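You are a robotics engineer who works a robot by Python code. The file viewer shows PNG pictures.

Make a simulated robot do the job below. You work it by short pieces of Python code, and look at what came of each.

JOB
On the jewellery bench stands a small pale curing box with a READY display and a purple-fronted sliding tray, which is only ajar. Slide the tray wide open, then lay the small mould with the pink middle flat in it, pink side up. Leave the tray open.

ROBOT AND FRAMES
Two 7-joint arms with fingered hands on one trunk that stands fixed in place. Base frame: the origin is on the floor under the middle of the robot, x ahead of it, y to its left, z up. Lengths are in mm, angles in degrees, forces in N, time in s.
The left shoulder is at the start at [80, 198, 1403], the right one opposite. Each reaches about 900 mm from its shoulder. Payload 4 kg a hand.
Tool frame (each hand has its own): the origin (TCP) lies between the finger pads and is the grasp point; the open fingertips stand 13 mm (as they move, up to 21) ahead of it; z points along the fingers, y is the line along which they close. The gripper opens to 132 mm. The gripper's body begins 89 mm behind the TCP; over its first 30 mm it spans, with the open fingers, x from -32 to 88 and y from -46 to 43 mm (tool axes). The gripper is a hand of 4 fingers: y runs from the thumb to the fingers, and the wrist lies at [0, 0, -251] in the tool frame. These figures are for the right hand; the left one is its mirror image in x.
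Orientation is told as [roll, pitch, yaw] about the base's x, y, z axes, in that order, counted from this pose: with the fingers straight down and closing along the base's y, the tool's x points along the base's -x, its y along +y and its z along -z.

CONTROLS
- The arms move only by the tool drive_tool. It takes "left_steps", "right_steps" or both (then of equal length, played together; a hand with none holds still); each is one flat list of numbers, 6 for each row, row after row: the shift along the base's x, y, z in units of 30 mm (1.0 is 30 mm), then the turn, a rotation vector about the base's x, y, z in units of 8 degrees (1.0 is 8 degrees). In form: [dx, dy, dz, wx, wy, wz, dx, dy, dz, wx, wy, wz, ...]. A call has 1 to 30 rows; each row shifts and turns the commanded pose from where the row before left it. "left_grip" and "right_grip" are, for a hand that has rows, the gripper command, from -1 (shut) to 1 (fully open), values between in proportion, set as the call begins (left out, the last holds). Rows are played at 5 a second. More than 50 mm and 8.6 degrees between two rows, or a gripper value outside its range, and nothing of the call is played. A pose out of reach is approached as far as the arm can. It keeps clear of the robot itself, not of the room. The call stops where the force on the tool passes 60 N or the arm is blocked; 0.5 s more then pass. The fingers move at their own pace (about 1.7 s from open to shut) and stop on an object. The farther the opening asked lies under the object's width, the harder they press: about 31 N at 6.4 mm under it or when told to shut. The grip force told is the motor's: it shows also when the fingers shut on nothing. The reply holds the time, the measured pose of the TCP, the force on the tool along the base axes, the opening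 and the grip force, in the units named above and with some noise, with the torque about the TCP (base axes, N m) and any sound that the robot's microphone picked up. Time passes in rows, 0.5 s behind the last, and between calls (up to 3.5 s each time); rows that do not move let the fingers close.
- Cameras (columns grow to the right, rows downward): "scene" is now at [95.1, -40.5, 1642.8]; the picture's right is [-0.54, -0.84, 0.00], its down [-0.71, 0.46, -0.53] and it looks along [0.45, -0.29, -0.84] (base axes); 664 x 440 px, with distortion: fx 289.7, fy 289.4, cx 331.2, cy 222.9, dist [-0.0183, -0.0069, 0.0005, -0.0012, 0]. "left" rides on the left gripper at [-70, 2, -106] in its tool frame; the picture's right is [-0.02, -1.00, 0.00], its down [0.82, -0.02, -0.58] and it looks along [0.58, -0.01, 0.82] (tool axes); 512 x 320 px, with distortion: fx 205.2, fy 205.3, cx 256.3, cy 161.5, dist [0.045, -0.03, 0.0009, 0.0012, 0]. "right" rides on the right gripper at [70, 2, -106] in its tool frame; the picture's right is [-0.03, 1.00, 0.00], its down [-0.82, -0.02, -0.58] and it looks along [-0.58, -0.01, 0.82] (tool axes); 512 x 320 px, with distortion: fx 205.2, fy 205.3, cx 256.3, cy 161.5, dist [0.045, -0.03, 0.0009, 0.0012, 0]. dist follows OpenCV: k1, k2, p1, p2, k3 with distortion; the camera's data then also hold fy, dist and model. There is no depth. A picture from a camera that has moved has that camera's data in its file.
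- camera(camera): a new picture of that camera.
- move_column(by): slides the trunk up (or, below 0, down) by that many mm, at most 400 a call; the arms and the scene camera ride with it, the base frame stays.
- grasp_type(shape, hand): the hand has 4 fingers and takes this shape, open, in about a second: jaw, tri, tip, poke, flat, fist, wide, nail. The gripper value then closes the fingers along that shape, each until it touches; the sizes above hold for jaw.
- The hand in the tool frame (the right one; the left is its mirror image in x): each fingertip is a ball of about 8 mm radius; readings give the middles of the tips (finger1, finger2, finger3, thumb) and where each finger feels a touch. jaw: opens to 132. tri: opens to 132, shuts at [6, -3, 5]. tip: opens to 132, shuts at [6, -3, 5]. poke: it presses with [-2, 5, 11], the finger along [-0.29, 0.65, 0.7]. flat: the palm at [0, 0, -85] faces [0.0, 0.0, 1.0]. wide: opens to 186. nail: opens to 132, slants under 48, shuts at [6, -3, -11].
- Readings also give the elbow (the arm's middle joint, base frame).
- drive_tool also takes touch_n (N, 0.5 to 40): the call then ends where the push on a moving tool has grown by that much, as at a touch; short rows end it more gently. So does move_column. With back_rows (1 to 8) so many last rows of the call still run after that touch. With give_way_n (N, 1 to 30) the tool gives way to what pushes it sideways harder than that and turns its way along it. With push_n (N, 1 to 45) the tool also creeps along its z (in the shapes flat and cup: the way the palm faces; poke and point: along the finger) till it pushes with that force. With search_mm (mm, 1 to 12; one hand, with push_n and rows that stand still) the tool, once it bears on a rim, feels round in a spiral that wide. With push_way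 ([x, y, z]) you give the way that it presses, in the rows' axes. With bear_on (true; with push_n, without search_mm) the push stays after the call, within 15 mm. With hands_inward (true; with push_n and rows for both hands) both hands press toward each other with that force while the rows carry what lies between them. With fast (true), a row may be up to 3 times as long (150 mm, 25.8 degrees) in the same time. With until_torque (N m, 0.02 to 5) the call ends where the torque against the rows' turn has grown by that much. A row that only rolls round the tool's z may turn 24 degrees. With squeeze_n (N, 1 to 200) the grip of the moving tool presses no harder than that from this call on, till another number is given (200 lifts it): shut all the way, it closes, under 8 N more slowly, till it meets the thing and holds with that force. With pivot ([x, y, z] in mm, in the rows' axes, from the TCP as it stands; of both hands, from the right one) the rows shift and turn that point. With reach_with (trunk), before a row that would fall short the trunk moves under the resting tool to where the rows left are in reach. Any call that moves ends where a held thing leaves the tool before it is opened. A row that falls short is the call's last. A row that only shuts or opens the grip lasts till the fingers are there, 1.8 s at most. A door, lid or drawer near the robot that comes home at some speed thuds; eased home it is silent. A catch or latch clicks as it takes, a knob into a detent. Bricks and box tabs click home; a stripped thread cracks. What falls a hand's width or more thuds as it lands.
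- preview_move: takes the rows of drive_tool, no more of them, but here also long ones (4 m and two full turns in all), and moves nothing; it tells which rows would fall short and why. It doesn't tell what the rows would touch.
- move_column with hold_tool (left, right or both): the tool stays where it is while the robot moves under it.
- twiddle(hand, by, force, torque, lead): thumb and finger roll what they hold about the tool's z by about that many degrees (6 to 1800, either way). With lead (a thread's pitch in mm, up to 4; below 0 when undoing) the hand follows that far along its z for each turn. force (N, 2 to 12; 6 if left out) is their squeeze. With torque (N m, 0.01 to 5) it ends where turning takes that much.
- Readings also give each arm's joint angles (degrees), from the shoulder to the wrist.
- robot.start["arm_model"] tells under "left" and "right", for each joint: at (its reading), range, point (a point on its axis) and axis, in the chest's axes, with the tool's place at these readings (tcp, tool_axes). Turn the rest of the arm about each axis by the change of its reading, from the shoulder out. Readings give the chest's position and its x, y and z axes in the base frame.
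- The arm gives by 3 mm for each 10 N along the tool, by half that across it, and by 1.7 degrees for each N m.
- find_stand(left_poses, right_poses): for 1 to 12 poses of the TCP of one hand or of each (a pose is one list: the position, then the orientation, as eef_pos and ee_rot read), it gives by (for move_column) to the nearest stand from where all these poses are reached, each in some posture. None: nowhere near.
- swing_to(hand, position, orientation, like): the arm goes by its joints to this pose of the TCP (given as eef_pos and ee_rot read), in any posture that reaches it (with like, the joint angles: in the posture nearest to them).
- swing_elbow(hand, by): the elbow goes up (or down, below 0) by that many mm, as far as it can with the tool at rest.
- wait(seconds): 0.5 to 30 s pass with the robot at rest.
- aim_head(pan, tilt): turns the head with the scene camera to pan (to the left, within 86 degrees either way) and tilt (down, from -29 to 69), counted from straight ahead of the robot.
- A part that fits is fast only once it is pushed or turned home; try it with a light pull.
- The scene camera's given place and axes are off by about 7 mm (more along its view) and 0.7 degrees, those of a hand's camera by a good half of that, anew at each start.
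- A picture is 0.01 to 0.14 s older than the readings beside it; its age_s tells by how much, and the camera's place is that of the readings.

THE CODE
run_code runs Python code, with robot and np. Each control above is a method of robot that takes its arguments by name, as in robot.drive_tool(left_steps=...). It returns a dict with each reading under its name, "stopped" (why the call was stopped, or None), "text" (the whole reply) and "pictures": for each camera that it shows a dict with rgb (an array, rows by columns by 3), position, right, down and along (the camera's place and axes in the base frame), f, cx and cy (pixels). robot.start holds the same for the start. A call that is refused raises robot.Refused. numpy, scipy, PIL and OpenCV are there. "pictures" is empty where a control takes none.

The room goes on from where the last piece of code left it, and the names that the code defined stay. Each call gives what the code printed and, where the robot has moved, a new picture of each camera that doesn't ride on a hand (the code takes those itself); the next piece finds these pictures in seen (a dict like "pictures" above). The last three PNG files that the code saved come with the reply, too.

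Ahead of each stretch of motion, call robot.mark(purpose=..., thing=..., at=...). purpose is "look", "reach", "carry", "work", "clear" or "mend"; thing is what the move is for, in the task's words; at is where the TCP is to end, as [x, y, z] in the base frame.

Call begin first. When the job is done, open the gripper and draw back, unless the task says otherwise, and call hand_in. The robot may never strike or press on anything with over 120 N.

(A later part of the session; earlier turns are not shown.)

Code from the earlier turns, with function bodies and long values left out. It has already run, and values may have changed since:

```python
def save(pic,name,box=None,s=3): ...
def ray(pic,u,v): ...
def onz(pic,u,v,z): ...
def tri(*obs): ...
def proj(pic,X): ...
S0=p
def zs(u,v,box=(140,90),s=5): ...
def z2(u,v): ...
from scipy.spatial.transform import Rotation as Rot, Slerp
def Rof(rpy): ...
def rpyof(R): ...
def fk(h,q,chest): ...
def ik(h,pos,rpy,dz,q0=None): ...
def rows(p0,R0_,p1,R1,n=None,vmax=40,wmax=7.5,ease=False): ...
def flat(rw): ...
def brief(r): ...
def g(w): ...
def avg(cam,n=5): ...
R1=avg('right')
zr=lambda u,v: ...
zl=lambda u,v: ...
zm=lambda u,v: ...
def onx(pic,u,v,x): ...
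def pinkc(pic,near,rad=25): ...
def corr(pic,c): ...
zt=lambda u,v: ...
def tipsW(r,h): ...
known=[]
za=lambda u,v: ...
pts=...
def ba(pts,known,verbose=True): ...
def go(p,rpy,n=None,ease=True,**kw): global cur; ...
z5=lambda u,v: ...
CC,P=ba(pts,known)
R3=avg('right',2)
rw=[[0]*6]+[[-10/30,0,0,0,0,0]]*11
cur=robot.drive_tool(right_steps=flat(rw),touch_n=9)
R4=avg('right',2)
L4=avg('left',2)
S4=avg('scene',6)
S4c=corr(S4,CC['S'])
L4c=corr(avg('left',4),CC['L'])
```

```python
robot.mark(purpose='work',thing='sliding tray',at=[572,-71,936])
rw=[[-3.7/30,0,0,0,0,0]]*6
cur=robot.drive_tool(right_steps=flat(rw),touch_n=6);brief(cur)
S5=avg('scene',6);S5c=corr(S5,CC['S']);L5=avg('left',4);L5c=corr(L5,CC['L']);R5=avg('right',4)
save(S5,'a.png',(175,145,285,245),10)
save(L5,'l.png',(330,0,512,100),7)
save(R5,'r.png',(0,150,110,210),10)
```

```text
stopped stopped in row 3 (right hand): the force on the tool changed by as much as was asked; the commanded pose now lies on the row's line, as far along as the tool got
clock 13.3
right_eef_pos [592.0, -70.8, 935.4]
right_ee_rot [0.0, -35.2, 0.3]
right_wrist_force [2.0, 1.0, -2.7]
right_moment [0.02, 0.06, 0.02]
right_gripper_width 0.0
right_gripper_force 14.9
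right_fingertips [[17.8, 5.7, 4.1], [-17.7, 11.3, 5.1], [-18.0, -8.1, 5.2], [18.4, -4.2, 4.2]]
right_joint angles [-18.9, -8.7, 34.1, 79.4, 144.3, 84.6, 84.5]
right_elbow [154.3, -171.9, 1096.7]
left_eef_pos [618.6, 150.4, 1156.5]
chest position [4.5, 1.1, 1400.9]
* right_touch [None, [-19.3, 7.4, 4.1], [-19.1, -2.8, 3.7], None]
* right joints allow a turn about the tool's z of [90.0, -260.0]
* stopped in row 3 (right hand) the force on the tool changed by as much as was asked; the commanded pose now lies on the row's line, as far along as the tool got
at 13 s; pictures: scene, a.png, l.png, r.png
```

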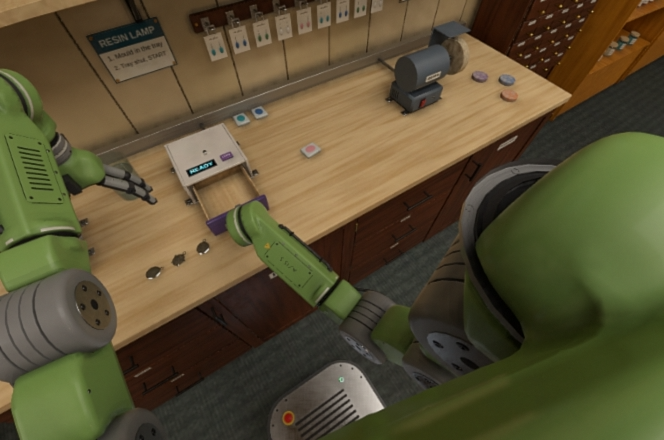

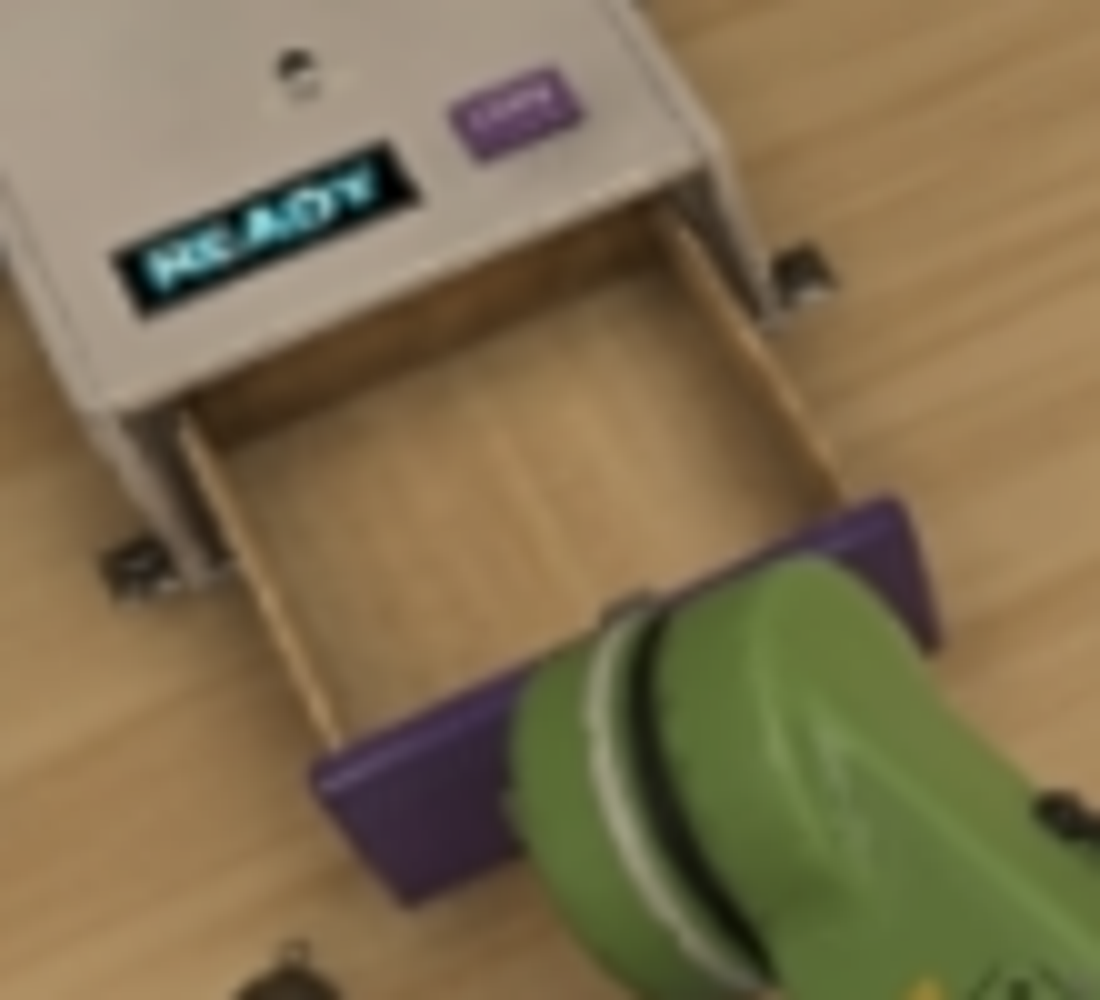

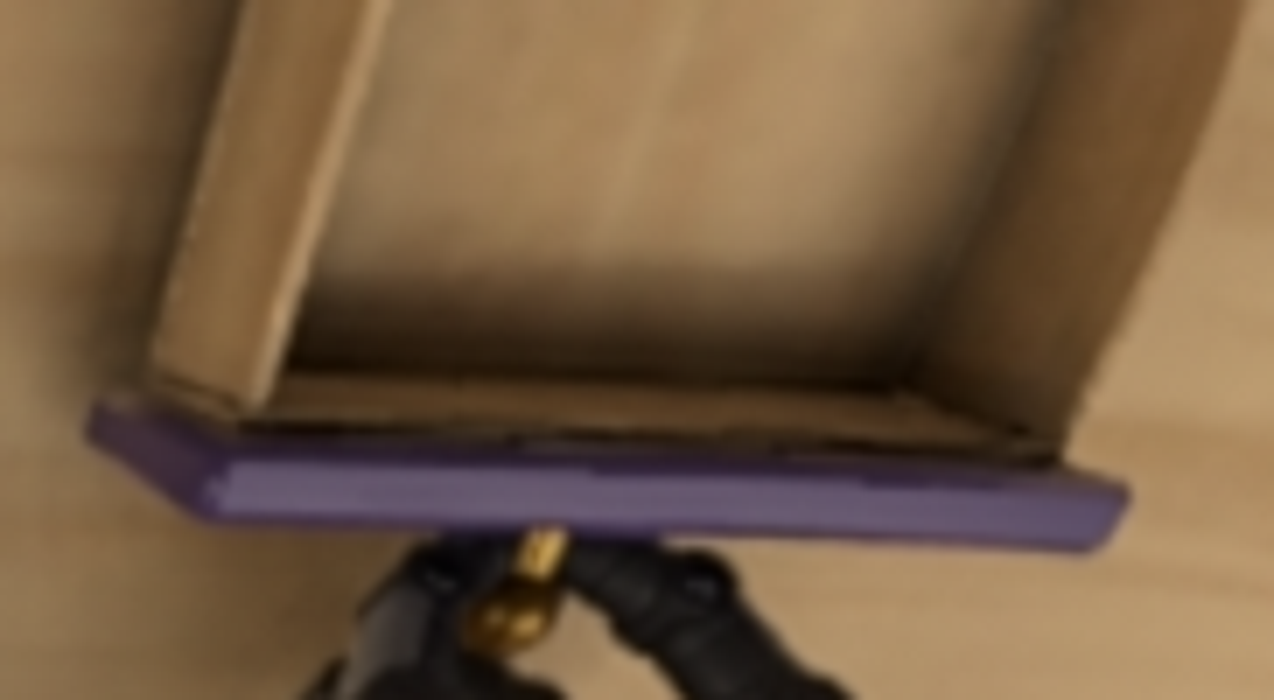

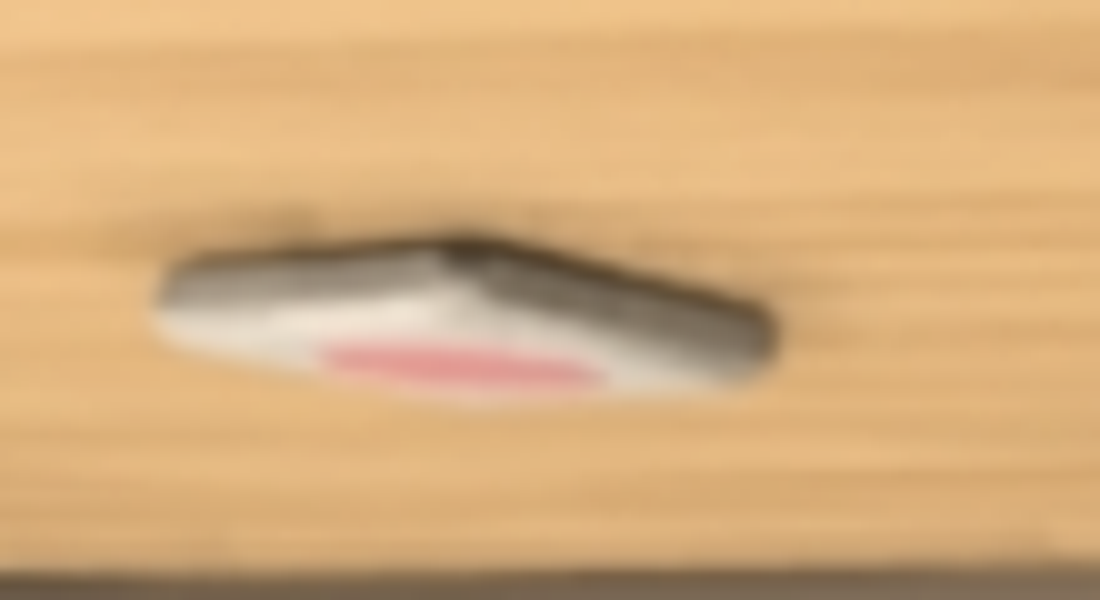

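```python
z7=lambda u,v: zs(u,v,(330,0),7)
z10=lambda u,v: zs(u,v,(175,145),10)
zq=lambda u,v: zs(u,v,(0,150),10)
pts['mould'].append(('R',R5,zq(462,366)))
pts['oTL']=[('L',L5,z7(215,490)),('S',S5,z10(318,772))]
pts['oTR']=[('L',L5,z7(1112,518)),('S',S5,z10(893,500))]
CC,P=ba(pts,known)
S5c=corr(S5,CC['S']);L5c=corr(L5,CC['L']);R5c=corr(R5,CC['R']);R1c=corr(R1,CC['R'])
def yz(a,b):
    (o1,d1),(o2,d2)=ray(*a),ray(*b)
    t=np.linalg.solve(np.array([d1[1:],-d2[1:]]).T,(o2-o1)[1:]);return (o1+t[0]*d1).round(1),(o2+t[1]*d2).round(1)
print('left wall top',yz((L5c,*z7(315,215)),(S5c,*z10(258,585))))
print('right wall top',yz((L5c,*z7(1145,240)),(S5c,*z10(760,352))))
for z in (908,912,916,920): print(z,'floor',onz(L5c,*z7(915,393),z).round(1),onz(L5c,*z7(1050,0),z).round(1),onz(S5c,*z10(228,450),z).round(1),onz(S5c,*z10(668,262),z).round(1))
for z in (950,955,960): print(z,'walltop',onz(L5c,*z7(1055,437),z).round(1),onz(L5c,*z7(255,415),z).round(1))
print('outer bottom',onz(L5c,*z7(152,365),908).round(1))
print('mould corners')
for z in (897,900,903): print(z,[onz(R5c,*zq(*uv),z).round(1) for uv in [(185,262),(478,237),(778,312)]],[onz(R1c,*zm(*uv),z).round(1) for uv in [(300,180),(740,372)]])
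print('top',[onz(corr(S0,CC['S']),*zs(*uv),912).round(1) for uv in [(801,298),(862,265),(904,297),(841,335)]])
```

```text
cost 15.381977686038704 {'S': array([ 1.05,  1.85,  0.14, -0.38,  0.11, -0.05]), 'L': array([ 0.39,  2.35,  1.73, -0.28, -0.03, -0.06]), 'R': array([ 0.78,  1.55, -3.2 , -0.31,  0.1 , -0.12])}
knob [704.1 -71.7 941.7] [1.7 0.7 1. ] [[-0.4, 0.5], [-0.0, 0.1], [0.0, -0.2], [0.7, 0.2], [0.1, -0.4]]
p1 [612.9 203.3 895.9] [1.8 1.6 3.4] [[-0.1, 0.1], [0.3, -0.1]]
p2 [612.8 132.3 898.4] [1.8 1.3 3.1] [[0.0, -0.0], [-0.0, 0.0]]
p3 [612.8  61.1 896.2] [1.8 1.4 3. ] [[0.1, -0.2], [-0.3, 0.1]]
ring [632.7  49.  899.7] [1.6 1.2 1.7] [[-0.2, -0.1], [-0.3, 0.5], [-0.2, 0.0]]
mould [ 774.2 -393.7  912.3] [2.7 2.6 2.3] [[-0.3, 0.0], [-0.1, 0.0], [0.4, 0.0], [-0.3, 0.0], [-0.8, -0.1]]
vent [869.8 -72.2 990.8] [4.3 1.5 1.9] [[0.4, -0.0], [0.2, -0.1]]
btn [ 811.2 -123.1  995. ] [3.7 1.4 1.7] [[0.0, 0.0], [0.0, -0.0]]
bR [ 970.4 -172.3  988.3] [5.2 2.1 2.5] [[0.1, 0.0], [0.1, -0.0]]
bL [969.7  25.4 988.8] [5.  1.7 2.3] [[-0.2, 0.1], [-0.1, 0.1]]
pTR [ 734.9 -160.9  971.3] [3.5 1.8 1.8] [[0.4, 0.2], [1.0, 0.0]]
pTL [732.1  16.7 973.1] [3.7 1.5 1.7] [[-0.4, 0.3], [-0.3, 1.1]]
pBR [ 728.  -156.5  908.7] [6.1 2.  5.1] [[0.7, -0.4], [0.2, -0.4]]
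oTL [627.7  15.3 974.4] [1.5 1.2 2.2] [[0.1, -0.0], [-0.1, 0.1]]
oTR [ 628.1 -157.   972.9] [1.7 1.7 2.1] [[0.1, -0.0], [-0.0, 0.1]]
left wall top (array([670. ,   7.9, 964.8]), array([706.2,   7.9, 964.8]))
right wall top (array([ 673.9, -150.9,  956.9]), array([ 714.8, -150.9,  956.9]))
908 floor [ 638.7 -163.2  908. ] [ 712.2 -154.3  908. ] [814.6   1.8 908. ] [ 812.1 -149.4  908. ]
912 floor [ 639.2 -159.6  912. ] [ 711.9 -150.8  912. ] [810.7   1.6 912. ] [ 808.2 -148.8  912. ]
916 floor [ 639.8 -156.1  916. ] [ 711.6 -147.4  916. ] [806.8   1.4 916. ] [ 804.3 -148.2  916. ]
920 floor [ 640.3 -152.6  920. ] [ 711.3 -144.   920. ] [802.8   1.1 920. ] [ 800.4 -147.6  920. ]
950 walltop [ 638.  -159.4  950. ] [6.365e+02 6.000e-01 9.500e+02]
955 walltop [ 638.7 -154.4  955. ] [637.2   3.  955. ]
960 walltop [ 639.5 -149.5  960. ] [638.    5.4 960. ]
outer bottom [639.3   5.9 908. ]
mould corners
897 [array([ 769.4, -438.2,  897. ]), array([ 758.7, -379.8,  897. ]), array([ 804.1, -372.7,  897. ])] [array([ 753.8, -377.3,  897. ]), array([ 803.3, -371.9,  897. ])]
900 [array([ 759.2, -425.7,  900. ]), array([ 748.9, -369.3,  900. ]), array([ 792.8, -362.4,  900. ])] [array([ 748.8, -370.8,  900. ]), array([ 797.3, -365.4,  900. ])]
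903 [array([ 749. , -413.1,  903. ]), array([ 739.1, -358.7,  903. ]), array([ 781.4, -352.1,  903. ])] [array([ 743.9, -364.2,  903. ]), array([ 791.2, -359. ,  903. ])]
top [array([ 792.3, -364.5,  912. ]), array([ 797.6, -417.9,  912. ]), array([ 753.6, -426.2,  912. ]), array([ 745.8, -369.9,  912. ])]
at 13 s; pictures: none, as the robot has not moved
```

```python
PIN=np.array([18,0,5.])
def tcp_for(pin,rpy): return np.array(pin,float)-Rof(rpy)@PIN
for a in (26,28,30,32,35):
    rpy=[0,-a,7.5];t=tcp_for([773,-394,908],rpy)
    print(a,t.round(1),robot.find_stand(right_poses=[list(t)+rpy])['text'])
    for dz in (-170,-200,-230,-260,-290):
        q,e,Pq=ik('right',t,rpy,dz,[20,60,10,40,150,100,35])
        t2=tcp_for([697,-72,1010],[0,-a,0]);q2,e2,_=ik('right',t2,[0,-a,0],dz,[-10,30,40,60,130,130,20])
        print('   ',dz,q,e,Pq[3],'| over tray',q2,e2)
```

```text
26 [ 786.9 -392.2  920.4] by: None
    -170 [ 19.  70. -12.  45. 162.  95.  35.] 6.7 [ 385. -301. 1116.] | over tray [-14.  38.  33.  58. 126. 131.  53.] 0.0
    -200 [ 19.  72.  -8.  41. 162.  97.  34.] 0.0 [ 390. -305. 1106.] | over tray [-14.  41.  35.  56. 123. 136.  50.] 0.0
    -230 [ 19.  68.   5.  33. 161. 100.  33.] 0.0 [ 392. -306. 1095.] | over tray [-14.  44.  37.  53. 120. 140.  47.] 0.0
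    -260 [ 19.  70.   6.  32. 159. 103.  32.] 0.0 [ 394. -307. 1081.] | over tray [-14.  48.  38.  50. 117. 143.  44.] 0.0
    -290 [ 19.  73.   7.  31. 158. 106.  31.] 0.0 [ 397. -308. 1070.] | over tray [-14.  52.  40.  46. 115. 146.  41.] 0.0
28 [ 786.4 -392.2  920.9] by: None
    -170 [ 19.  67. -12.  50. 162.  96.  35.] 8.9 [ 379. -300. 1100.] | over tray [-14.  36.  34.  60. 127. 130.  54.] 0.0
    -200 [ 20.  70. -12.  49. 162.  99.  34.] 1.6 [ 384. -305. 1087.] | over tray [-14.  39.  36.  58. 124. 134.  51.] 0.0
    -230 [ 20.  64.   7.  37. 162. 100.  33.] 0.0 [ 386. -306. 1080.] | over tray [-14.  42.  37.  56. 121. 138.  48.] 0.0
    -260 [ 20.  66.   9.  36. 160. 104.  32.] 0.0 [ 389. -307. 1066.] | over tray [-14.  46.  39.  52. 118. 142.  45.] 0.0
    -290 [ 20.  69.   9.  35. 158. 107.  31.] 0.0 [ 393. -308. 1054.] | over tray [-14.  50.  40.  49. 116. 145.  42.] 0.0
30 [ 786.  -392.3  921.3] by: None
    -170 [ 19.  65. -12.  55. 162.  97.  35.] 12.0 [ 373. -298. 1086.] | over tray [-14.  34.  34.  63. 127. 128.  55.] 0.0
    -200 [ 20.  67. -12.  55. 162. 100.  34.] 4.5 [ 378. -303. 1071.] | over tray [-14.  37.  36.  61. 124. 132.  52.] 0.0
    -230 [ 20.  63.   4.  44. 162. 101.  33.] 0.0 [ 382. -306. 1063.] | over tray [-14.  40.  38.  58. 121. 136.  49.] 0.0
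    -260 [ 20.  63.  11.  40. 161. 104.  32.] 0.0 [ 385. -307. 1052.] | over tray [-14.  44.  40.  55. 119. 140.  46.] 0.0
    -290 [ 20.  66.  12.  38. 159. 107.  31.] 0.0 [ 388. -309. 1040.] | over tray [-14.  48.  41.  51. 116. 143.  43.] 0.0
32 [ 785.5 -392.4  921.8] by: -200.0
    -170 [ 19.  62. -12.  59. 162.  97.  35.] 16.0 [ 367. -297. 1074.] | over tray [-14.  32.  35.  65. 128. 126.  56.] 0.0
    -200 [ 20.  65. -12.  59. 162. 100.  34.] 8.3 [ 373. -302. 1058.] | over tray [-14.  35.  36.  63. 125. 131.  53.] 0.0
    -230 [ 20.  68. -12.  58. 162. 103.  32.] 1.2 [ 378. -307. 1044.] | over tray [-14.  38.  38.  61. 122. 135.  50.] 0.0
    -260 [ 20.  60.  12.  43. 162. 104.  32.] 0.0 [ 380. -308. 1040.] | over tray [-14.  42.  40.  58. 119. 138.  47.] 0.0
    -290 [ 20.  62.  13.  42. 160. 107.  31.] 0.0 [ 384. -309. 1028.] | over tray [-14.  46.  41.  54. 117. 142.  44.] 0.0
35 [ 784.8 -392.4  922.4] by: -200.0
    -170 [ 19.  59. -12.  65. 162.  97.  36.] 22.7 [ 359. -293. 1059.] | over tray [-15.  30.  35.  69. 129. 123.  58.] 0.0
    -200 [ 20.  62. -12.  65. 162. 100.  34.] 15.0 [ 365. -299. 1041.] | over tray [-15.  33.  37.  67. 126. 128.  55.] 0.0
    -230 [ 20.  64. -12.  65. 162. 103.  33.] 7.7 [ 370. -304. 1025.] | over tray [-15.  36.  39.  64. 123. 132.  52.] 0.0
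    -260 [ 21.  67. -12.  64. 162. 106.  32.] 1.0 [ 376. -309. 1011.] | over tray [-15.  39.  40.  62. 120. 136.  49.] 0.0
    -290 [ 21.  59.  14.  47. 162. 107.  32.] 0.0 [ 377. -310. 1010.] | over tray [-15.  43.  42.  58. 118. 139.  46.] 0.0
at 13 s; pictures: scene
```

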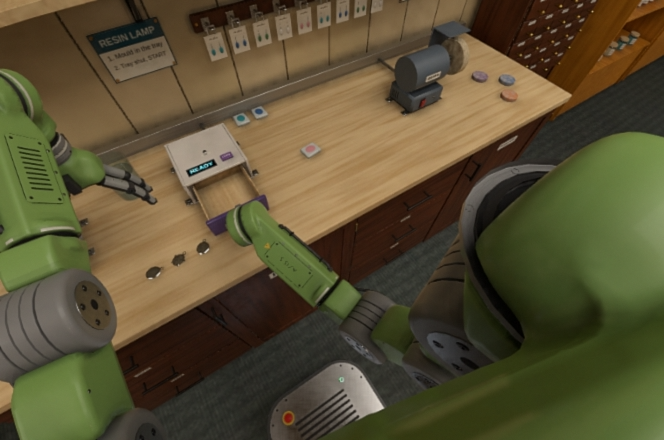

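```python
from scipy.interpolate import PchipInterpolator
def path(wps,n,start=None,ease=0.6):
    # wps: list of (pos,rpy); smooth rows through the waypoints
    s0=start or (cur['right_eef_pos'],cur['right_ee_rot'])
    W=np.array([np.r_[s0[0],s0[1]]]+[np.r_[p,r] for p,r in wps],float)
    s=np.r_[0,np.cumsum(np.linalg.norm(np.diff(W[:,:3],axis=0),axis=1))];s/=s[-1]
    t=np.linspace(0,1,n+1);t=(1-ease)*t+ease*(3*t**2-2*t**3)
    X=PchipInterpolator(s,W)(t);out=[]
    for a,b in zip(X[:-1],X[1:]):
        out.append(list(np.r_[(b[:3]-a[:3])/30,Rot.from_matrix(Rof(b[3:])@Rof(a[3:]).T).as_rotvec(degrees=True)/8]))
    return out,X
for hov in ([620,-300,990],[650,-340,990],[680,-380,990]):
    q=cur['right_joint angles']
    for dz in (0,-130,-300):
        q,e,Pq=ik('right',hov,[0,-30,3],dz,q);print(hov,dz,q,e,Pq[2],Pq[3])
    rw,X=path([([568,-74,958],[0,-35,0]),([565,-170,988],[0,-33,1]),(hov,[0,-30,3])],12)
    print(robot.preview_move(right_steps=flat(rw))['text'])
print(X.round(0))
```

```text
[620, -300, 990] 0 [ 15.  -2.  40.  73. 158. 100.  42.] 0.0 [  79. -196. 1234.] [ 208. -230. 1126.]
[620, -300, 990] -130 [ 15.   1.  57.  71. 146. 124.  33.] 0.0 [  86. -198. 1104.] [ 242. -240. 1045.]
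[620, -300, 990] -300 [ 15.  15.  80.  46. 130. 148.  18.] 0.0 [ 126. -208.  940.] [ 284. -251.  991.]
every row is in reach
right fingertips at the last pose, as now bent (base frame): [[604.0, -296.0, 978.0], [635.0, -288.0, 995.0], [636.0, -308.0, 995.0], [604.0, -306.0, 978.0]]
[650, -340, 990] 0 [ 19.   8.  36.  66. 161.  98.  40.] 0.0 [ 106. -205. 1235.] [ 241. -251. 1139.]
[650, -340, 990] -130 [ 19.  11.  50.  64. 150. 120.  31.] 0.0 [ 114. -208. 1107.] [ 270. -260. 1058.]
[650, -340, 990] -300 [ 19.  26.  68.  45. 135. 143.  19.] 0.0 [ 154. -221.  951.] [ 310. -274. 1000.]
every row is in reach
right fingertips at the last pose, as now bent (base frame): [[634.0, -336.0, 978.0], [665.0, -328.0, 995.0], [666.0, -348.0, 995.0], [634.0, -346.0, 978.0]]
[680, -380, 990] 0 [ 22.  29.   6.  74. 162.  99.  36.] 0.0 [ 159. -228. 1255.] [ 277. -275. 1139.]
[680, -380, 990] -130 [ 22.  33.  18.  77. 149. 124.  27.] 0.0 [ 167. -231. 1130.] [ 309. -288. 1051.]
[680, -380, 990] -300 [ 22.  44.  37.  60. 132. 149.  12.] 0.0 [ 192. -241.  982.] [ 352. -305.  992.]
every row is in reach
right fingertips at the last pose, as now bent (base frame): [[664.0, -376.0, 978.0], [695.0, -368.0, 995.0], [696.0, -388.0, 995.0], [664.0, -386.0, 978.0]]
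[[ 592.  -71.  935.    0.  -35.    0.]
 [ 576.  -72.  948.    0.  -35.    0.]
 [ 567.  -76.  962.    0.  -35.    0.]
 [ 566. -100.  974.    0.  -34.    0.]
 [ 565. -142.  985.    0.  -34.    1.]
 [ 565. -182.  988.    0.  -33.    1.]
 [ 572. -218.  989.    0.  -32.    1.]
 [ 585. -254.  989.    0.  -32.    2.]
 [ 604. -288.  990.    0.  -31.    2.]
 [ 625. -319.  990.    0.  -31.    2.]
 [ 647. -345.  990.    0.  -30.    3.]
 [ 666. -366.  990.    0.  -30.    3.]
 [ 680. -380.  990.    0.  -30.    3.]]
at 13 s; pictures: scene
```

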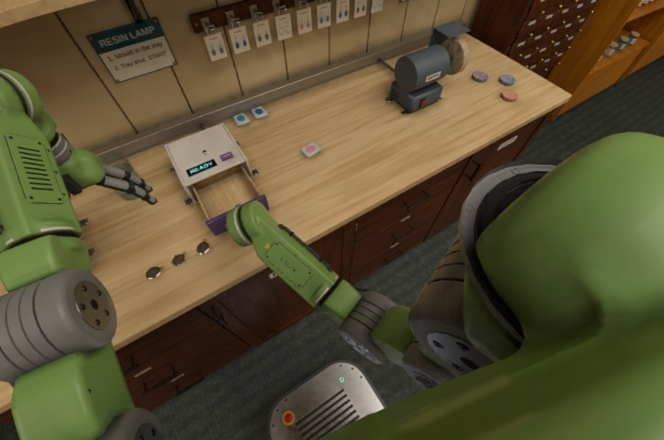

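```python
robot.mark(purpose='clear',thing='knob of the sliding tray',at=[566,-74,962])
rw,X=path([([566,-74,962],[0,-35,0])],3)
cur=robot.drive_tool(right_steps=flat([[0]*6]*2+rw),right_grip=g(76));brief(cur)
robot.mark(purpose='reach',thing='mould with the pink middle',at=[786,-392,921])
rw,X=path([([566,-170,985],[0,-33,1]),([672,-385,985],[0,-30,4])],12)
cur=robot.drive_tool(right_steps=flat(rw));brief(cur)
R6=avg('right',4);save(R6,'r.png',None,2.5)
S6=avg('scene',4);save(S6,'a.png',(175,145,285,245),10)
```

```text
stopped None
clock 15.3
right_eef_pos [562.3, -76.1, 963.0]
right_ee_rot [0.1, -35.4, -0.1]
right_wrist_force [-0.4, 0.1, -0.5]
right_moment [0.02, -0.01, -0.02]
right_gripper_width 76.3
right_gripper_force 0.0
right_fingertips [[17.7, 45.7, 5.7], [-17.8, 46.0, 5.3], [-18.3, -45.7, 4.8], [17.1, -46.0, 4.8]]
right_joint angles [-20.1, -14.9, 38.6, 86.4, 141.0, 91.4, 82.4]
right_elbow [134.5, -175.7, 1099.3]
left_eef_pos [618.5, 151.0, 1157.4]
chest position [3.0, 1.3, 1399.3]
* right joints allow a turn about the tool's z of [90.0, -260.0]
stopped None
clock 18.8
right_eef_pos [674.1, -384.6, 983.2]
right_ee_rot [-0.2, -29.5, 3.8]
right_wrist_force [-0.1, -0.4, 0.0]
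right_moment [-0.01, -0.03, 0.04]
right_gripper_width 76.3
right_gripper_force 0.0
right_fingertips [[17.7, 45.7, 5.7], [-17.8, 46.0, 5.3], [-18.3, -45.7, 4.8], [17.1, -46.0, 4.8]]
right_joint angles [22.6, 17.6, 32.0, 57.4, 163.7, 96.1, 35.2]
right_elbow [266.7, -274.4, 1151.1]
left_eef_pos [618.6, 149.4, 1158.2]
chest position [4.6, -1.8, 1391.5]
* right joints allow a turn about the tool's z of [130.0, -200.0]
at 19 s; pictures: scene, r.png, a.png
```

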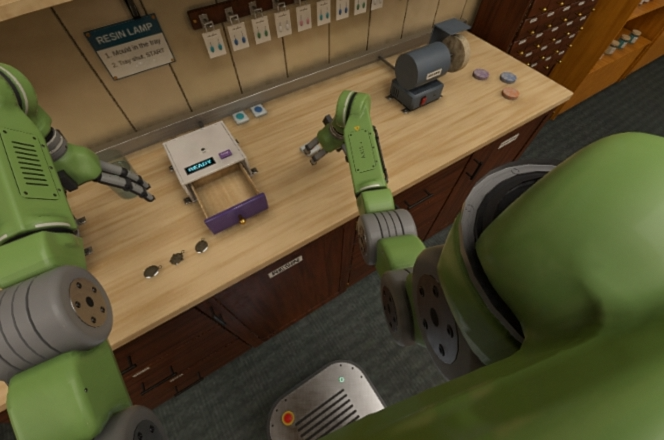

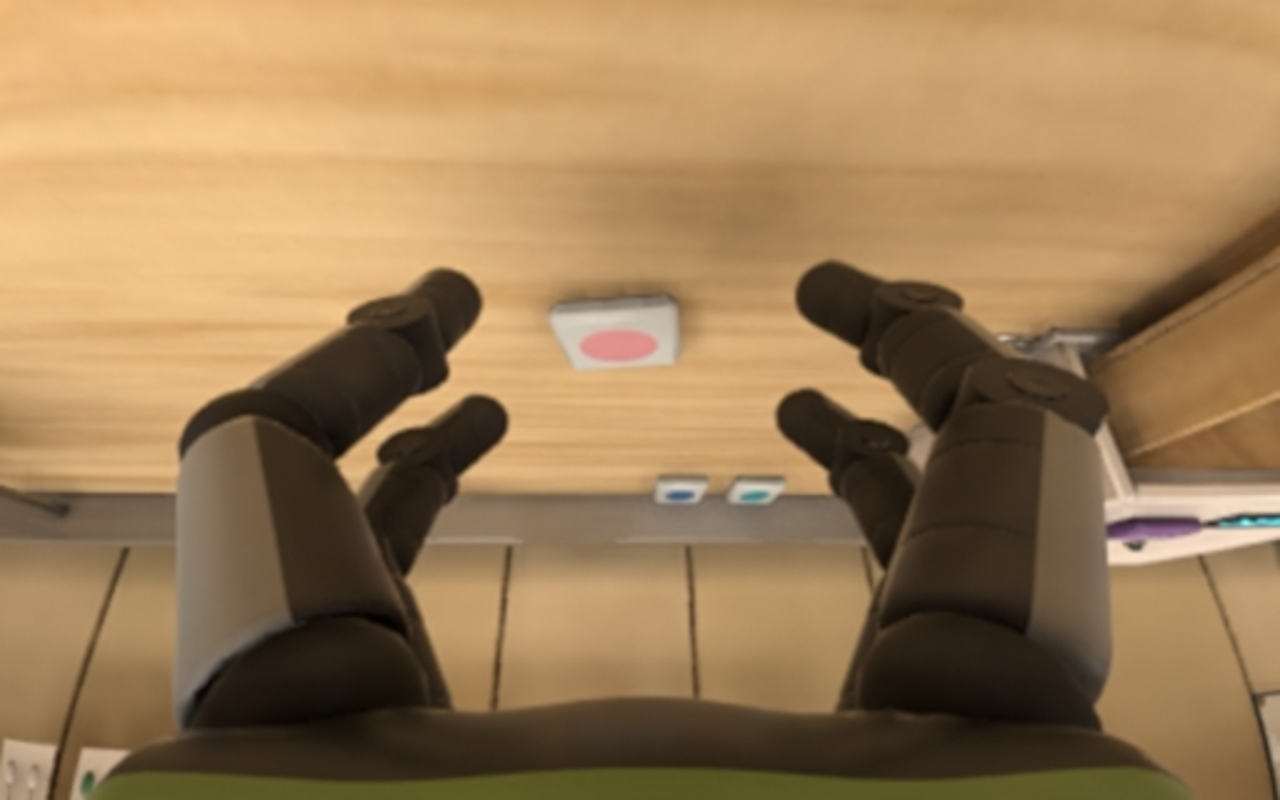

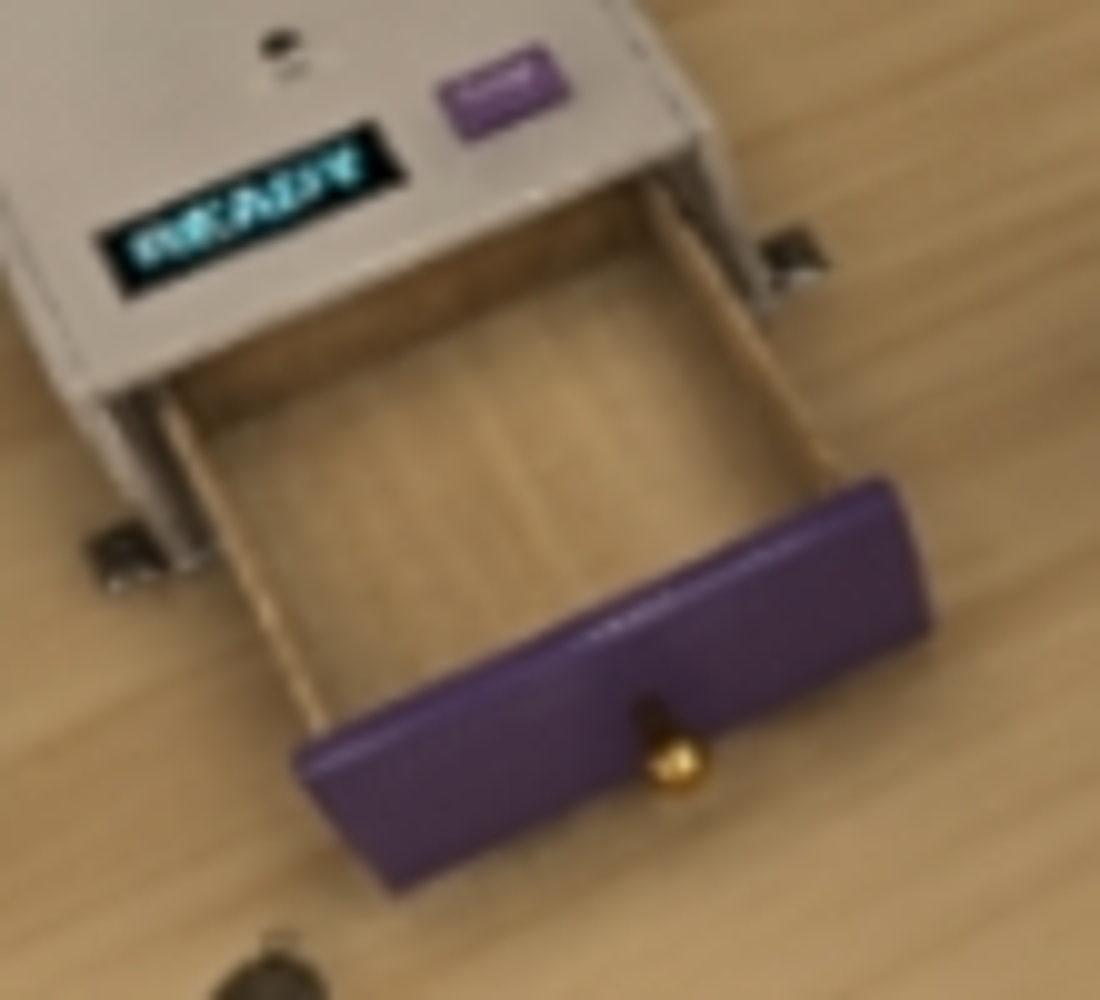

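```python
pts['mould'].append(('R',R6,pinkc(R6,(247,138))))
CC,P=ba(pts,known,False);print(P['mould'])
robot.mark(purpose='reach',thing='mould with the pink middle',at=[786,-392,921])
cur=robot.move_column(by=-120,hold_tool='both');brief(cur);print(cur['left_joint angles'])
if cur['stopped'] is None and cur['left_eef_pos'][2]>1145:
    cur=robot.move_column(by=-165,hold_tool='right');brief(cur)
R7=avg('right',5);save(R7,'r.png',(200,100,300,165),12)
```

```text
[ 772.07442397 -390.74717152  915.34253791]
stopped None
clock 22.1
right_eef_pos [674.1, -384.8, 983.6]
right_ee_rot [-0.2, -29.5, 3.8]
right_wrist_force [-0.5, 0.2, 0.2]
right_moment [0.01, 0.02, 0.03]
right_gripper_width 76.3
right_gripper_force 0.1
right_fingertips [[17.7, 45.7, 5.7], [-17.8, 46.0, 5.3], [-18.3, -45.7, 4.8], [17.1, -46.0, 4.8]]
right_joint angles [22.7, 20.8, 30.9, 63.9, 158.4, 107.3, 31.9]
right_elbow [276.2, -280.0, 1105.7]
left_eef_pos [618.7, 149.6, 1158.2]
chest position [3.9, -0.4, 1338.2]
* left hand out of reach, approached as far as the arm can row 1
[-5.0, 38.7, 72.8, 5.8, 109.1, 160.4, -155.9]
stopped None
clock 26.9
right_eef_pos [673.0, -385.3, 984.2]
right_ee_rot [-0.2, -29.5, 3.8]
right_wrist_force [-0.1, 0.6, 0.1]
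right_moment [0.01, 0.01, -0.02]
right_gripper_width 76.3
right_gripper_force 0.1
right_fingertips [[17.7, 45.7, 5.7], [-17.8, 46.0, 5.3], [-18.3, -45.7, 4.8], [17.1, -46.0, 4.8]]
right_joint angles [22.7, 27.2, 35.6, 65.6, 148.5, 125.9, 24.6]
right_elbow [302.9, -291.2, 1046.1]
left_eef_pos [616.7, 149.8, 1042.7]
chest position [4.0, -0.0, 1240.1]
* right hand out of reach, approached as far as the arm can row 1
at 27 s; pictures: scene, r.png
```

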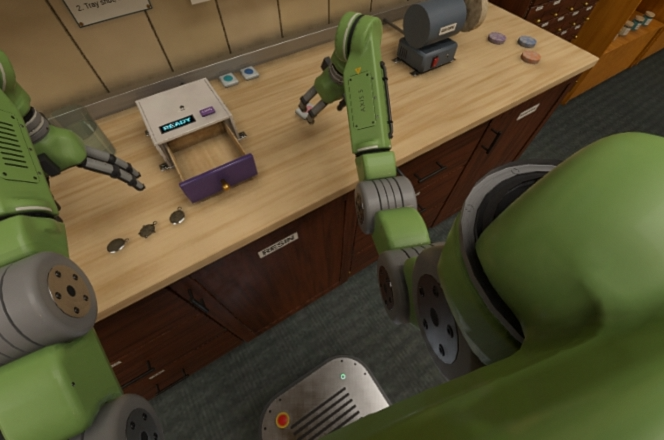

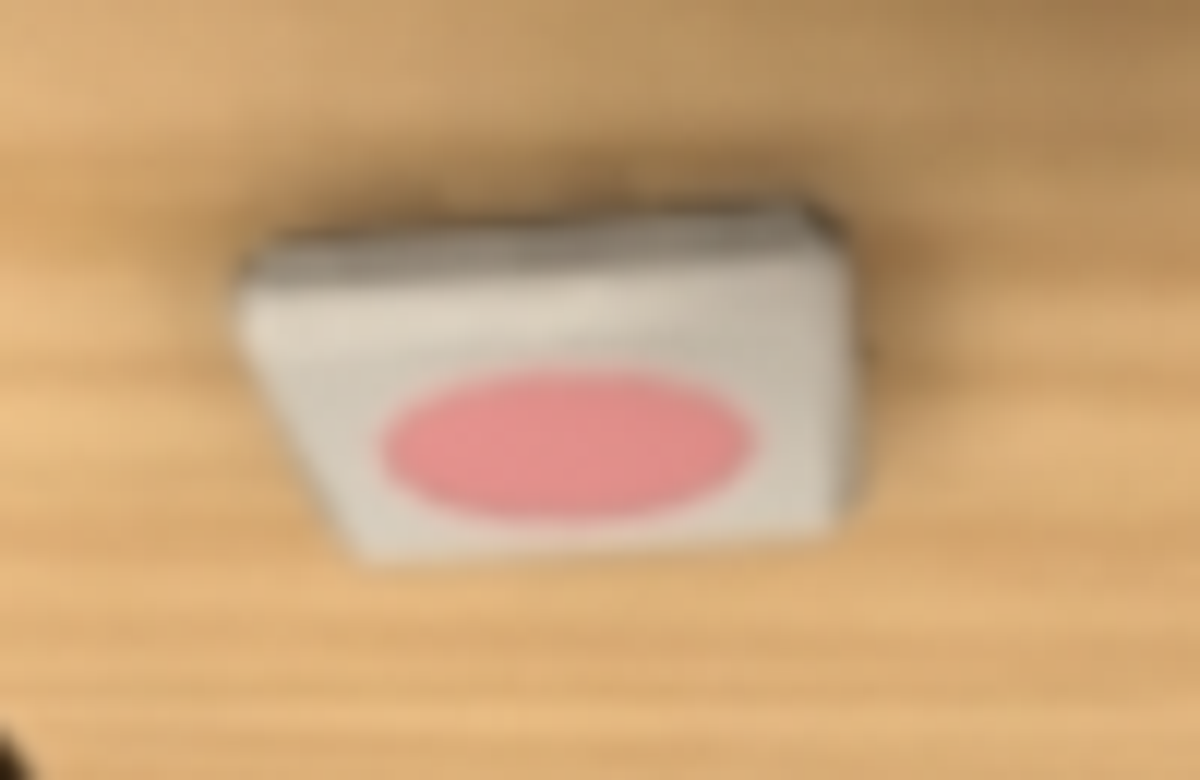

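```python
print(cur['text'])
z12=lambda u,v: zs(u,v,(200,100),12)
pts['mould'].append(('R',R7,z12(568,446)))
CC,P=ba(pts,known)
R7c=corr(R7,CC['R'])
for z in (910,913,916): print(z,'top',[onz(R7c,*z12(*uv),z).round(1) for uv in [(242,335),(835,295),(832,540),(365,568),(568,446)]])
for z in (897,900,903): print(z,'bot',[onz(R7c,*z12(*uv),z).round(1) for uv in [(255,245),(830,208),(865,500)]])
for a in (26,28,30,32,35):
    rpy=[0,-a,7];t=tcp_for([772,-391,909],rpy)
    rw,X=path([(t,rpy)],6)
    print(a,robot.preview_move(right_steps=flat(rw))['text'])
```

```text
clock: 26.9
left_eef_pos: [616.7, 149.8, 1042.7]
left_ee_rot: [0.0, 0.1, 0.0]
left_wrist_force: [0.5, 0.1, -0.6]
left_moment: [-0.05, 0.01, 0.0]
left_gripper_width: 131.9
left_gripper_force: 0.1
left_shape: jaw
left_fingertips: [[-18.3, 74.6, 4.5], [18.1, 73.3, 5.2], [18.8, -73.9, 5.0], [-18.4, -74.4, 4.7]]
left_joint angles: [-5.0, 35.9, 71.4, 10.0, 108.9, 160.6, -156.2]
left_elbow: [327.4, 177.3, 1188.5]
right_eef_pos: [673.0, -385.3, 984.2]
right_ee_rot: [-0.2, -29.5, 3.8]
right_wrist_force: [-0.1, 0.6, 0.1]
right_moment: [0.01, 0.01, -0.02]
right_gripper_width: 76.3
right_gripper_force: 0.1
right_shape: tip
right_fingertips: [[17.7, 45.7, 5.7], [-17.8, 46.0, 5.3], [-18.3, -45.7, 4.8], [17.1, -46.0, 4.8]]
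right_joint angles: [22.7, 27.2, 35.6, 65.6, 148.5, 125.9, 24.6]
right_elbow: [302.9, -291.2, 1046.1]
right hand out of reach, approached as far as the arm can: row 1
trunk travel left (down, up): [-649.0, 191.0]
chest position: [4.0, -0.0, 1240.1]
chest axes: [[1.0, 0.0, -0.0033], [0.0, 1.0, 0.0008], [0.0033, -0.0008, 1.0]]
head pan, tilt: [-33.0, 57.6]
cost 17.198983749502318 {'S': array([ 1.08,  1.47,  1.92, -0.4 ,  0.07, -0.09]), 'L': array([ 0.45,  2.33,  1.82, -0.29, -0.04, -0.04]), 'R': array([ 0.84,  1.52, -3.34, -0.35,  0.1 , -0.29])}
knob [703.9 -71.6 941.8] [1.7 0.7 1. ] [[-0.3, 0.4], [-0.0, 0.1], [0.1, -0.2], [0.3, 0.2], [0.1, -0.4]]
p1 [612.9 203.2 895.7] [1.8 1.6 3.4] [[-0.2, 0.1], [0.3, -0.1]]
p2 [612.7 132.2 898.3] [1.8 1.3 3.1] [[-0.0, 0.0], [0.0, -0.0]]
p3 [612.8  61.1 896.3] [1.8 1.3 3. ] [[0.1, -0.2], [-0.3, 0.1]]
ring [632.7  48.9 899.3] [1.5 1.2 1.6] [[-0.1, -0.1], [-0.4, 0.4], [-0.2, 0.0]]
mould [ 772.2 -391.1  914.3] [1.8 1.  1.6] [[-0.4, 0.0], [-0.3, 0.1], [0.3, -0.0], [0.0, 0.1], [-0.8, 0.1], [-0.7, -1.1], [0.2, 0.6]]
vent [868.8 -71.9 991.2] [4.2 1.5 1.9] [[0.4, -0.0], [0.3, -0.1]]
btn [ 810.2 -122.7  995.5] [3.5 1.3 1.6] [[0.0, 0.0], [0.0, -0.0]]
bR [ 968.5 -171.5  989.1] [4.9 1.9 2.4] [[0.1, 0.0], [0.1, -0.0]]
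bL [968.7  25.7 988.8] [4.8 1.6 2.3] [[-0.1, 0.0], [-0.1, 0.1]]
pTR [ 733.8 -160.4  972. ] [3.3 1.7 1.7] [[0.4, 0.2], [1.1, 0.0]]
pTL [731.9  16.8 973. ] [3.7 1.5 1.7] [[-0.4, 0.3], [-0.2, 1.1]]
pBR [ 727.2 -155.9  909.4] [6.1 1.9 5.1] [[0.7, -0.4], [0.2, -0.4]]
oTL [627.6  15.3 974.4] [1.4 1.2 2.2] [[0.1, -0.0], [-0.1, 0.1]]
oTR [ 628.  -156.7  973.1] [1.7 1.7 2.1] [[0.0, -0.0], [-0.0, 0.1]]
910 top [array([ 758.8, -423. ,  910. ]), array([ 750. , -366.4,  910. ]), array([ 796.6, -361.8,  910. ]), array([ 805. , -414.3,  910. ]), array([ 777.9, -391.4,  910. ])]
913 top [array([ 754.4, -422.2,  913. ]), array([ 745.8, -366.9,  913. ]), array([ 791.3, -362.4,  913. ]), array([ 799.5, -413.8,  913. ]), array([ 773. , -391.4,  913. ])]
916 top [array([ 749.9, -421.5,  916. ]), array([ 741.5, -367.5,  916. ]), array([ 786.1, -363.1,  916. ]), array([ 794. , -413.3,  916. ]), array([ 768.1, -391.4,  916. ])]
897 bot [array([ 762.2, -422.9,  897. ]), array([ 754., -366.,  897.]), array([ 809.8, -356.1,  897. ])]
900 bot [array([ 758.1, -422.3,  900. ]), array([ 750. , -366.5,  900. ]), array([ 804.7, -356.8,  900. ])]
903 bot [array([ 754. , -421.6,  903. ]), array([ 746., -367.,  903.]), array([ 799.6, -357.5,  903. ])]
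26 every row is in reach
right fingertips at the last pose, as now bent (base frame): [[766.0, -345.0, 910.0], [798.0, -341.0, 926.0], [810.0, -432.0, 926.0], [777.0, -437.0, 910.0]]
28 right hand would fall short: row 6 (row 6: joint 5 at its end (1 is at the shoulder); short by 6.0 mm and 0.0 degrees; another posture of the arm reaches the last pose; with reach_with the robot looks for a place from which the rows are in reach)
right fingertips at the last pose, as now bent (base frame): [[766.0, -345.0, 910.0], [798.0, -341.0, 927.0], [809.0, -433.0, 927.0], [778.0, -437.0, 910.0]]
30 right hand would fall short: row 6 (row 6: joint 5 at its end (1 is at the shoulder); short by 11.0 mm and 0.0 degrees; another posture of the arm reaches the last pose; with reach_with the robot looks for a place from which the rows are in reach)
right fingertips at the last pose, as now bent (base frame): [[766.0, -346.0, 910.0], [797.0, -342.0, 928.0], [808.0, -433.0, 928.0], [777.0, -437.0, 910.0]]
32 right hand would fall short: row 5, 6 (row 5: joint 5 at its end (1 is at the shoulder); short by 5.0 mm and 0.0 degrees; another posture of the arm reaches the last pose; with reach_with the robot looks for a place from which the rows are in reach)
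right fingertips at the last pose, as now bent (base frame): [[766.0, -345.0, 911.0], [796.0, -342.0, 930.0], [808.0, -433.0, 930.0], [777.0, -437.0, 911.0]]
35 right hand would fall short: row 5, 6 (row 5: joint 5 at its end (1 is at the shoulder); short by 13.0 mm and 1.0 degrees; another posture of the arm reaches the last pose; with reach_with the robot looks for a place from which the rows are in reach)
right fingertips at the last pose, as now bent (base frame): [[766.0, -346.0, 910.0], [795.0, -342.0, 931.0], [807.0, -433.0, 931.0], [778.0, -437.0, 911.0]]
at 27 s; pictures: scene
```

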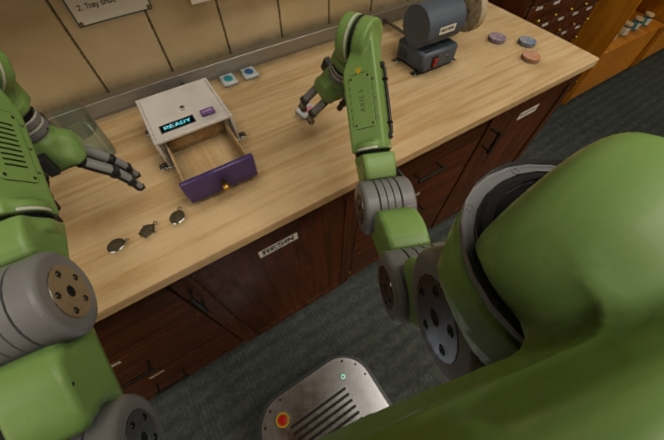

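```python
for a in (22,24,25,26,28):
  for h in (45,60):
    rpy=[0,-a,8.5];t=tcp_for([772.5,-391.3,909+h],rpy)
    rw,X=path([(t,rpy)],5)
    q,e,Pq=ik('right',t,rpy,-162,cur['right_joint angles'])
    print(a,h,q,e,robot.preview_move(right_steps=flat(rw))['text'].split('\n')[0][:150])
```

```text
22 45 [ 19.  82. -12.  28. 162.  93.  35.] 0.8 every row is in reach
22 60 [ 19.  81.  -5.  23. 162.  94.  34.] 0.0 every row is in reach
24 45 [ 19.  72.  -0.  29. 162.  96.  34.] 0.0 every row is in reach
24 60 [ 19.  72.   2.  28. 161.  98.  33.] 0.0 every row is in reach
25 45 [ 19.  70.   1.  32. 162.  97.  33.] 0.0 every row is in reach
25 60 [ 19.  69.   4.  30. 161.  98.  33.] 0.0 every row is in reach
26 45 [ 19.  68.   0.  36. 162.  98.  33.] 0.0 every row is in reach
26 60 [ 19.  67.   6.  32. 162.  99.  33.] 0.0 every row is in reach
28 45 [ 20.  71. -12.  49. 162. 100.  32.] 0.3 every row is in reach
28 60 [ 20.  64.   6.  38. 162. 100.  32.] 0.0 every row is in reach
at 27 s; pictures: scene
```

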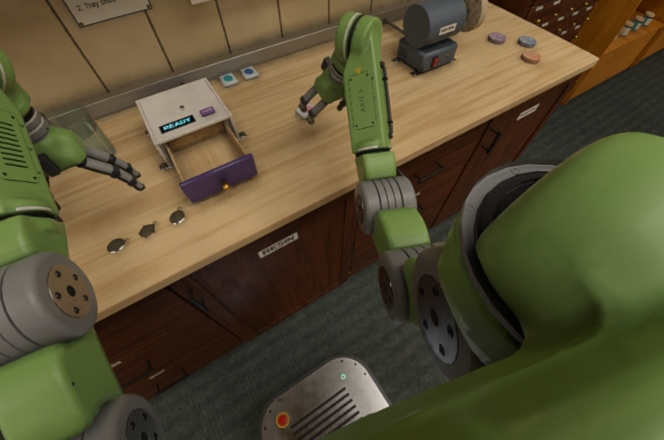

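```python
RPY=[0,-25,8.5]
t=tcp_for([772.5,-391.3,969],RPY);print(t)
robot.mark(purpose='reach',thing='mould with the pink middle',at=[787,-389,921])
rw,X=path([(t,RPY)],5)
cur=robot.drive_tool(right_steps=flat(rw));brief(cur)
R8=avg('right',5);save(R8,'r.png',None,2.5)
print(np.round(tipsW(cur,'right'),1))
print(proj(corr(R8,CC['R']),P['mould']))
```

```text
[ 786.54446919 -389.20104002  981.13866765]
stopped None
clock 29.1
right_eef_pos [788.5, -390.2, 982.4]
right_ee_rot [0.0, -24.9, 8.7]
right_wrist_force [-0.5, 0.1, -0.5]
right_moment [0.04, -0.01, -0.03]
right_gripper_width 76.3
right_gripper_force 0.1
right_fingertips [[17.7, 45.7, 5.7], [-17.8, 46.0, 5.3], [-18.3, -45.7, 4.8], [17.1, -46.0, 4.8]]
right_joint angles [19.1, 69.8, 5.6, 28.5, 161.6, 97.9, 32.9]
right_elbow [392.5, -303.8, 1172.9]
left_eef_pos [616.9, 149.8, 1042.7]
chest position [5.4, -1.4, 1239.2]
* right joints allow a turn about the tool's z of [140.0, -200.0]
[[ 768.1 -347.1  969.8]
 [ 799.7 -341.9  985.1]
 [ 813.8 -432.6  985.8]
 [ 782.1 -437.7  970.8]]
[[260.26131338  57.92903813]]
at 29 s; pictures: scene, r.png
```

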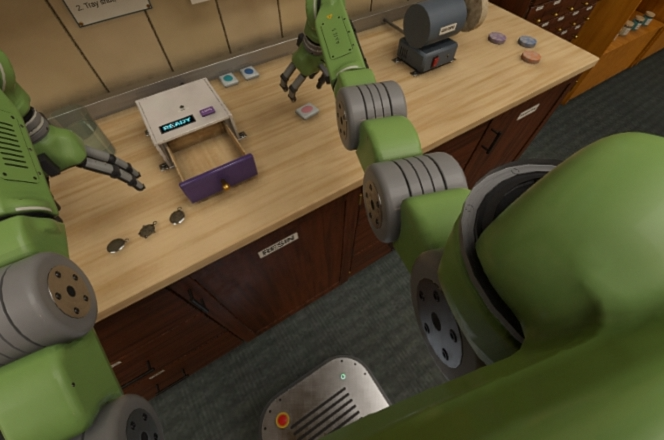

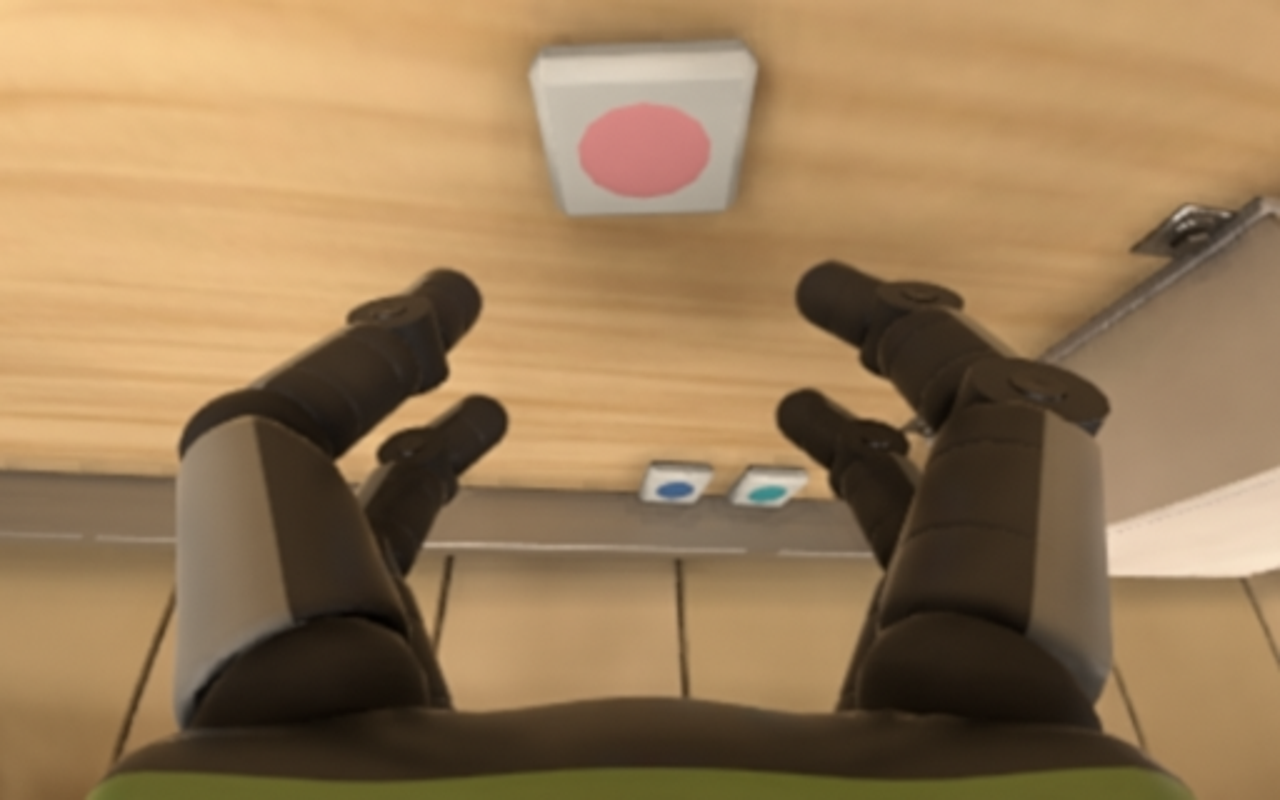

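```python
pts['mould'].append(('R',R8,pinkc(R8,(257,60),40)))
CC,P=ba(pts,known,False);print(P['mould'],CC['R'])
R8c=corr(R8,CC['R']);z25=lambda u,v:(u/2.5-.5,v/2.5-.5)
for z in (912,914): 
    C=np.array([onz(R8c,*z25(*uv),z) for uv in [(541,86),(745,80),(724,210),(568,214)]]);print(z,C.round(1),C.mean(0).round(1),np.degrees(np.arctan2(*( (C[0]-C[1]+C[3]-C[2])[:2]*[1,-1]))))
for z in (899,901): print([onz(R8c,*z25(*uv),z).round(1) for uv in [(541,46),(738,39)]])
cur=robot.move_column(by=-48);brief(cur)
R9=avg('right',4);save(R9,'r.png',(150,40,370,200),5)
print(np.round(tipsW(cur,'right'),1))
```

```text
[ 774.25681363 -392.31903802  913.60535167] [ 0.79718459  1.33196586 -3.0529736  -0.40130364  0.12285381 -0.25281752]
912 [[ 761.1 -422.1  912. ]
 [ 752.9 -369.5  912. ]
 [ 793.3 -363.7  912. ]
 [ 801.3 -414.8  912. ]] [ 777.1 -392.5  912. ] 8.850192118973146
914 [[ 759.9 -421.9  914. ]
 [ 751.9 -370.   914. ]
 [ 791.7 -364.4  914. ]
 [ 799.6 -414.7  914. ]] [ 775.8 -392.7  914. ] 8.850192118973153
[array([ 758. , -423.1,  899. ]), array([ 749.7, -371. ,  899. ])]
[array([ 757. , -422.9,  901. ]), array([ 748.8, -371.5,  901. ])]
stopped None
clock 30.3
right_eef_pos [788.6, -390.0, 933.9]
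right_ee_rot [0.0, -24.9, 8.7]
right_wrist_force [-0.2, 0.3, -0.8]
right_moment [0.01, -0.01, 0.0]
right_gripper_width 76.3
right_gripper_force 0.1
right_fingertips [[17.7, 45.7, 5.7], [-17.8, 46.0, 5.3], [-18.3, -45.7, 4.8], [17.1, -46.0, 4.8]]
right_joint angles [19.1, 70.0, 4.9, 28.9, 161.6, 97.8, 32.9]
right_elbow [388.7, -301.7, 1126.5]
left_eef_pos [618.3, 149.5, 993.2]
chest position [4.1, -0.9, 1193.9]
[[ 768.2 -346.9  921.3]
 [ 799.8 -341.7  936.6]
 [ 813.9 -432.4  937.3]
 [ 782.2 -437.5  922.3]]
at 30 s; pictures: scene, r.png
```

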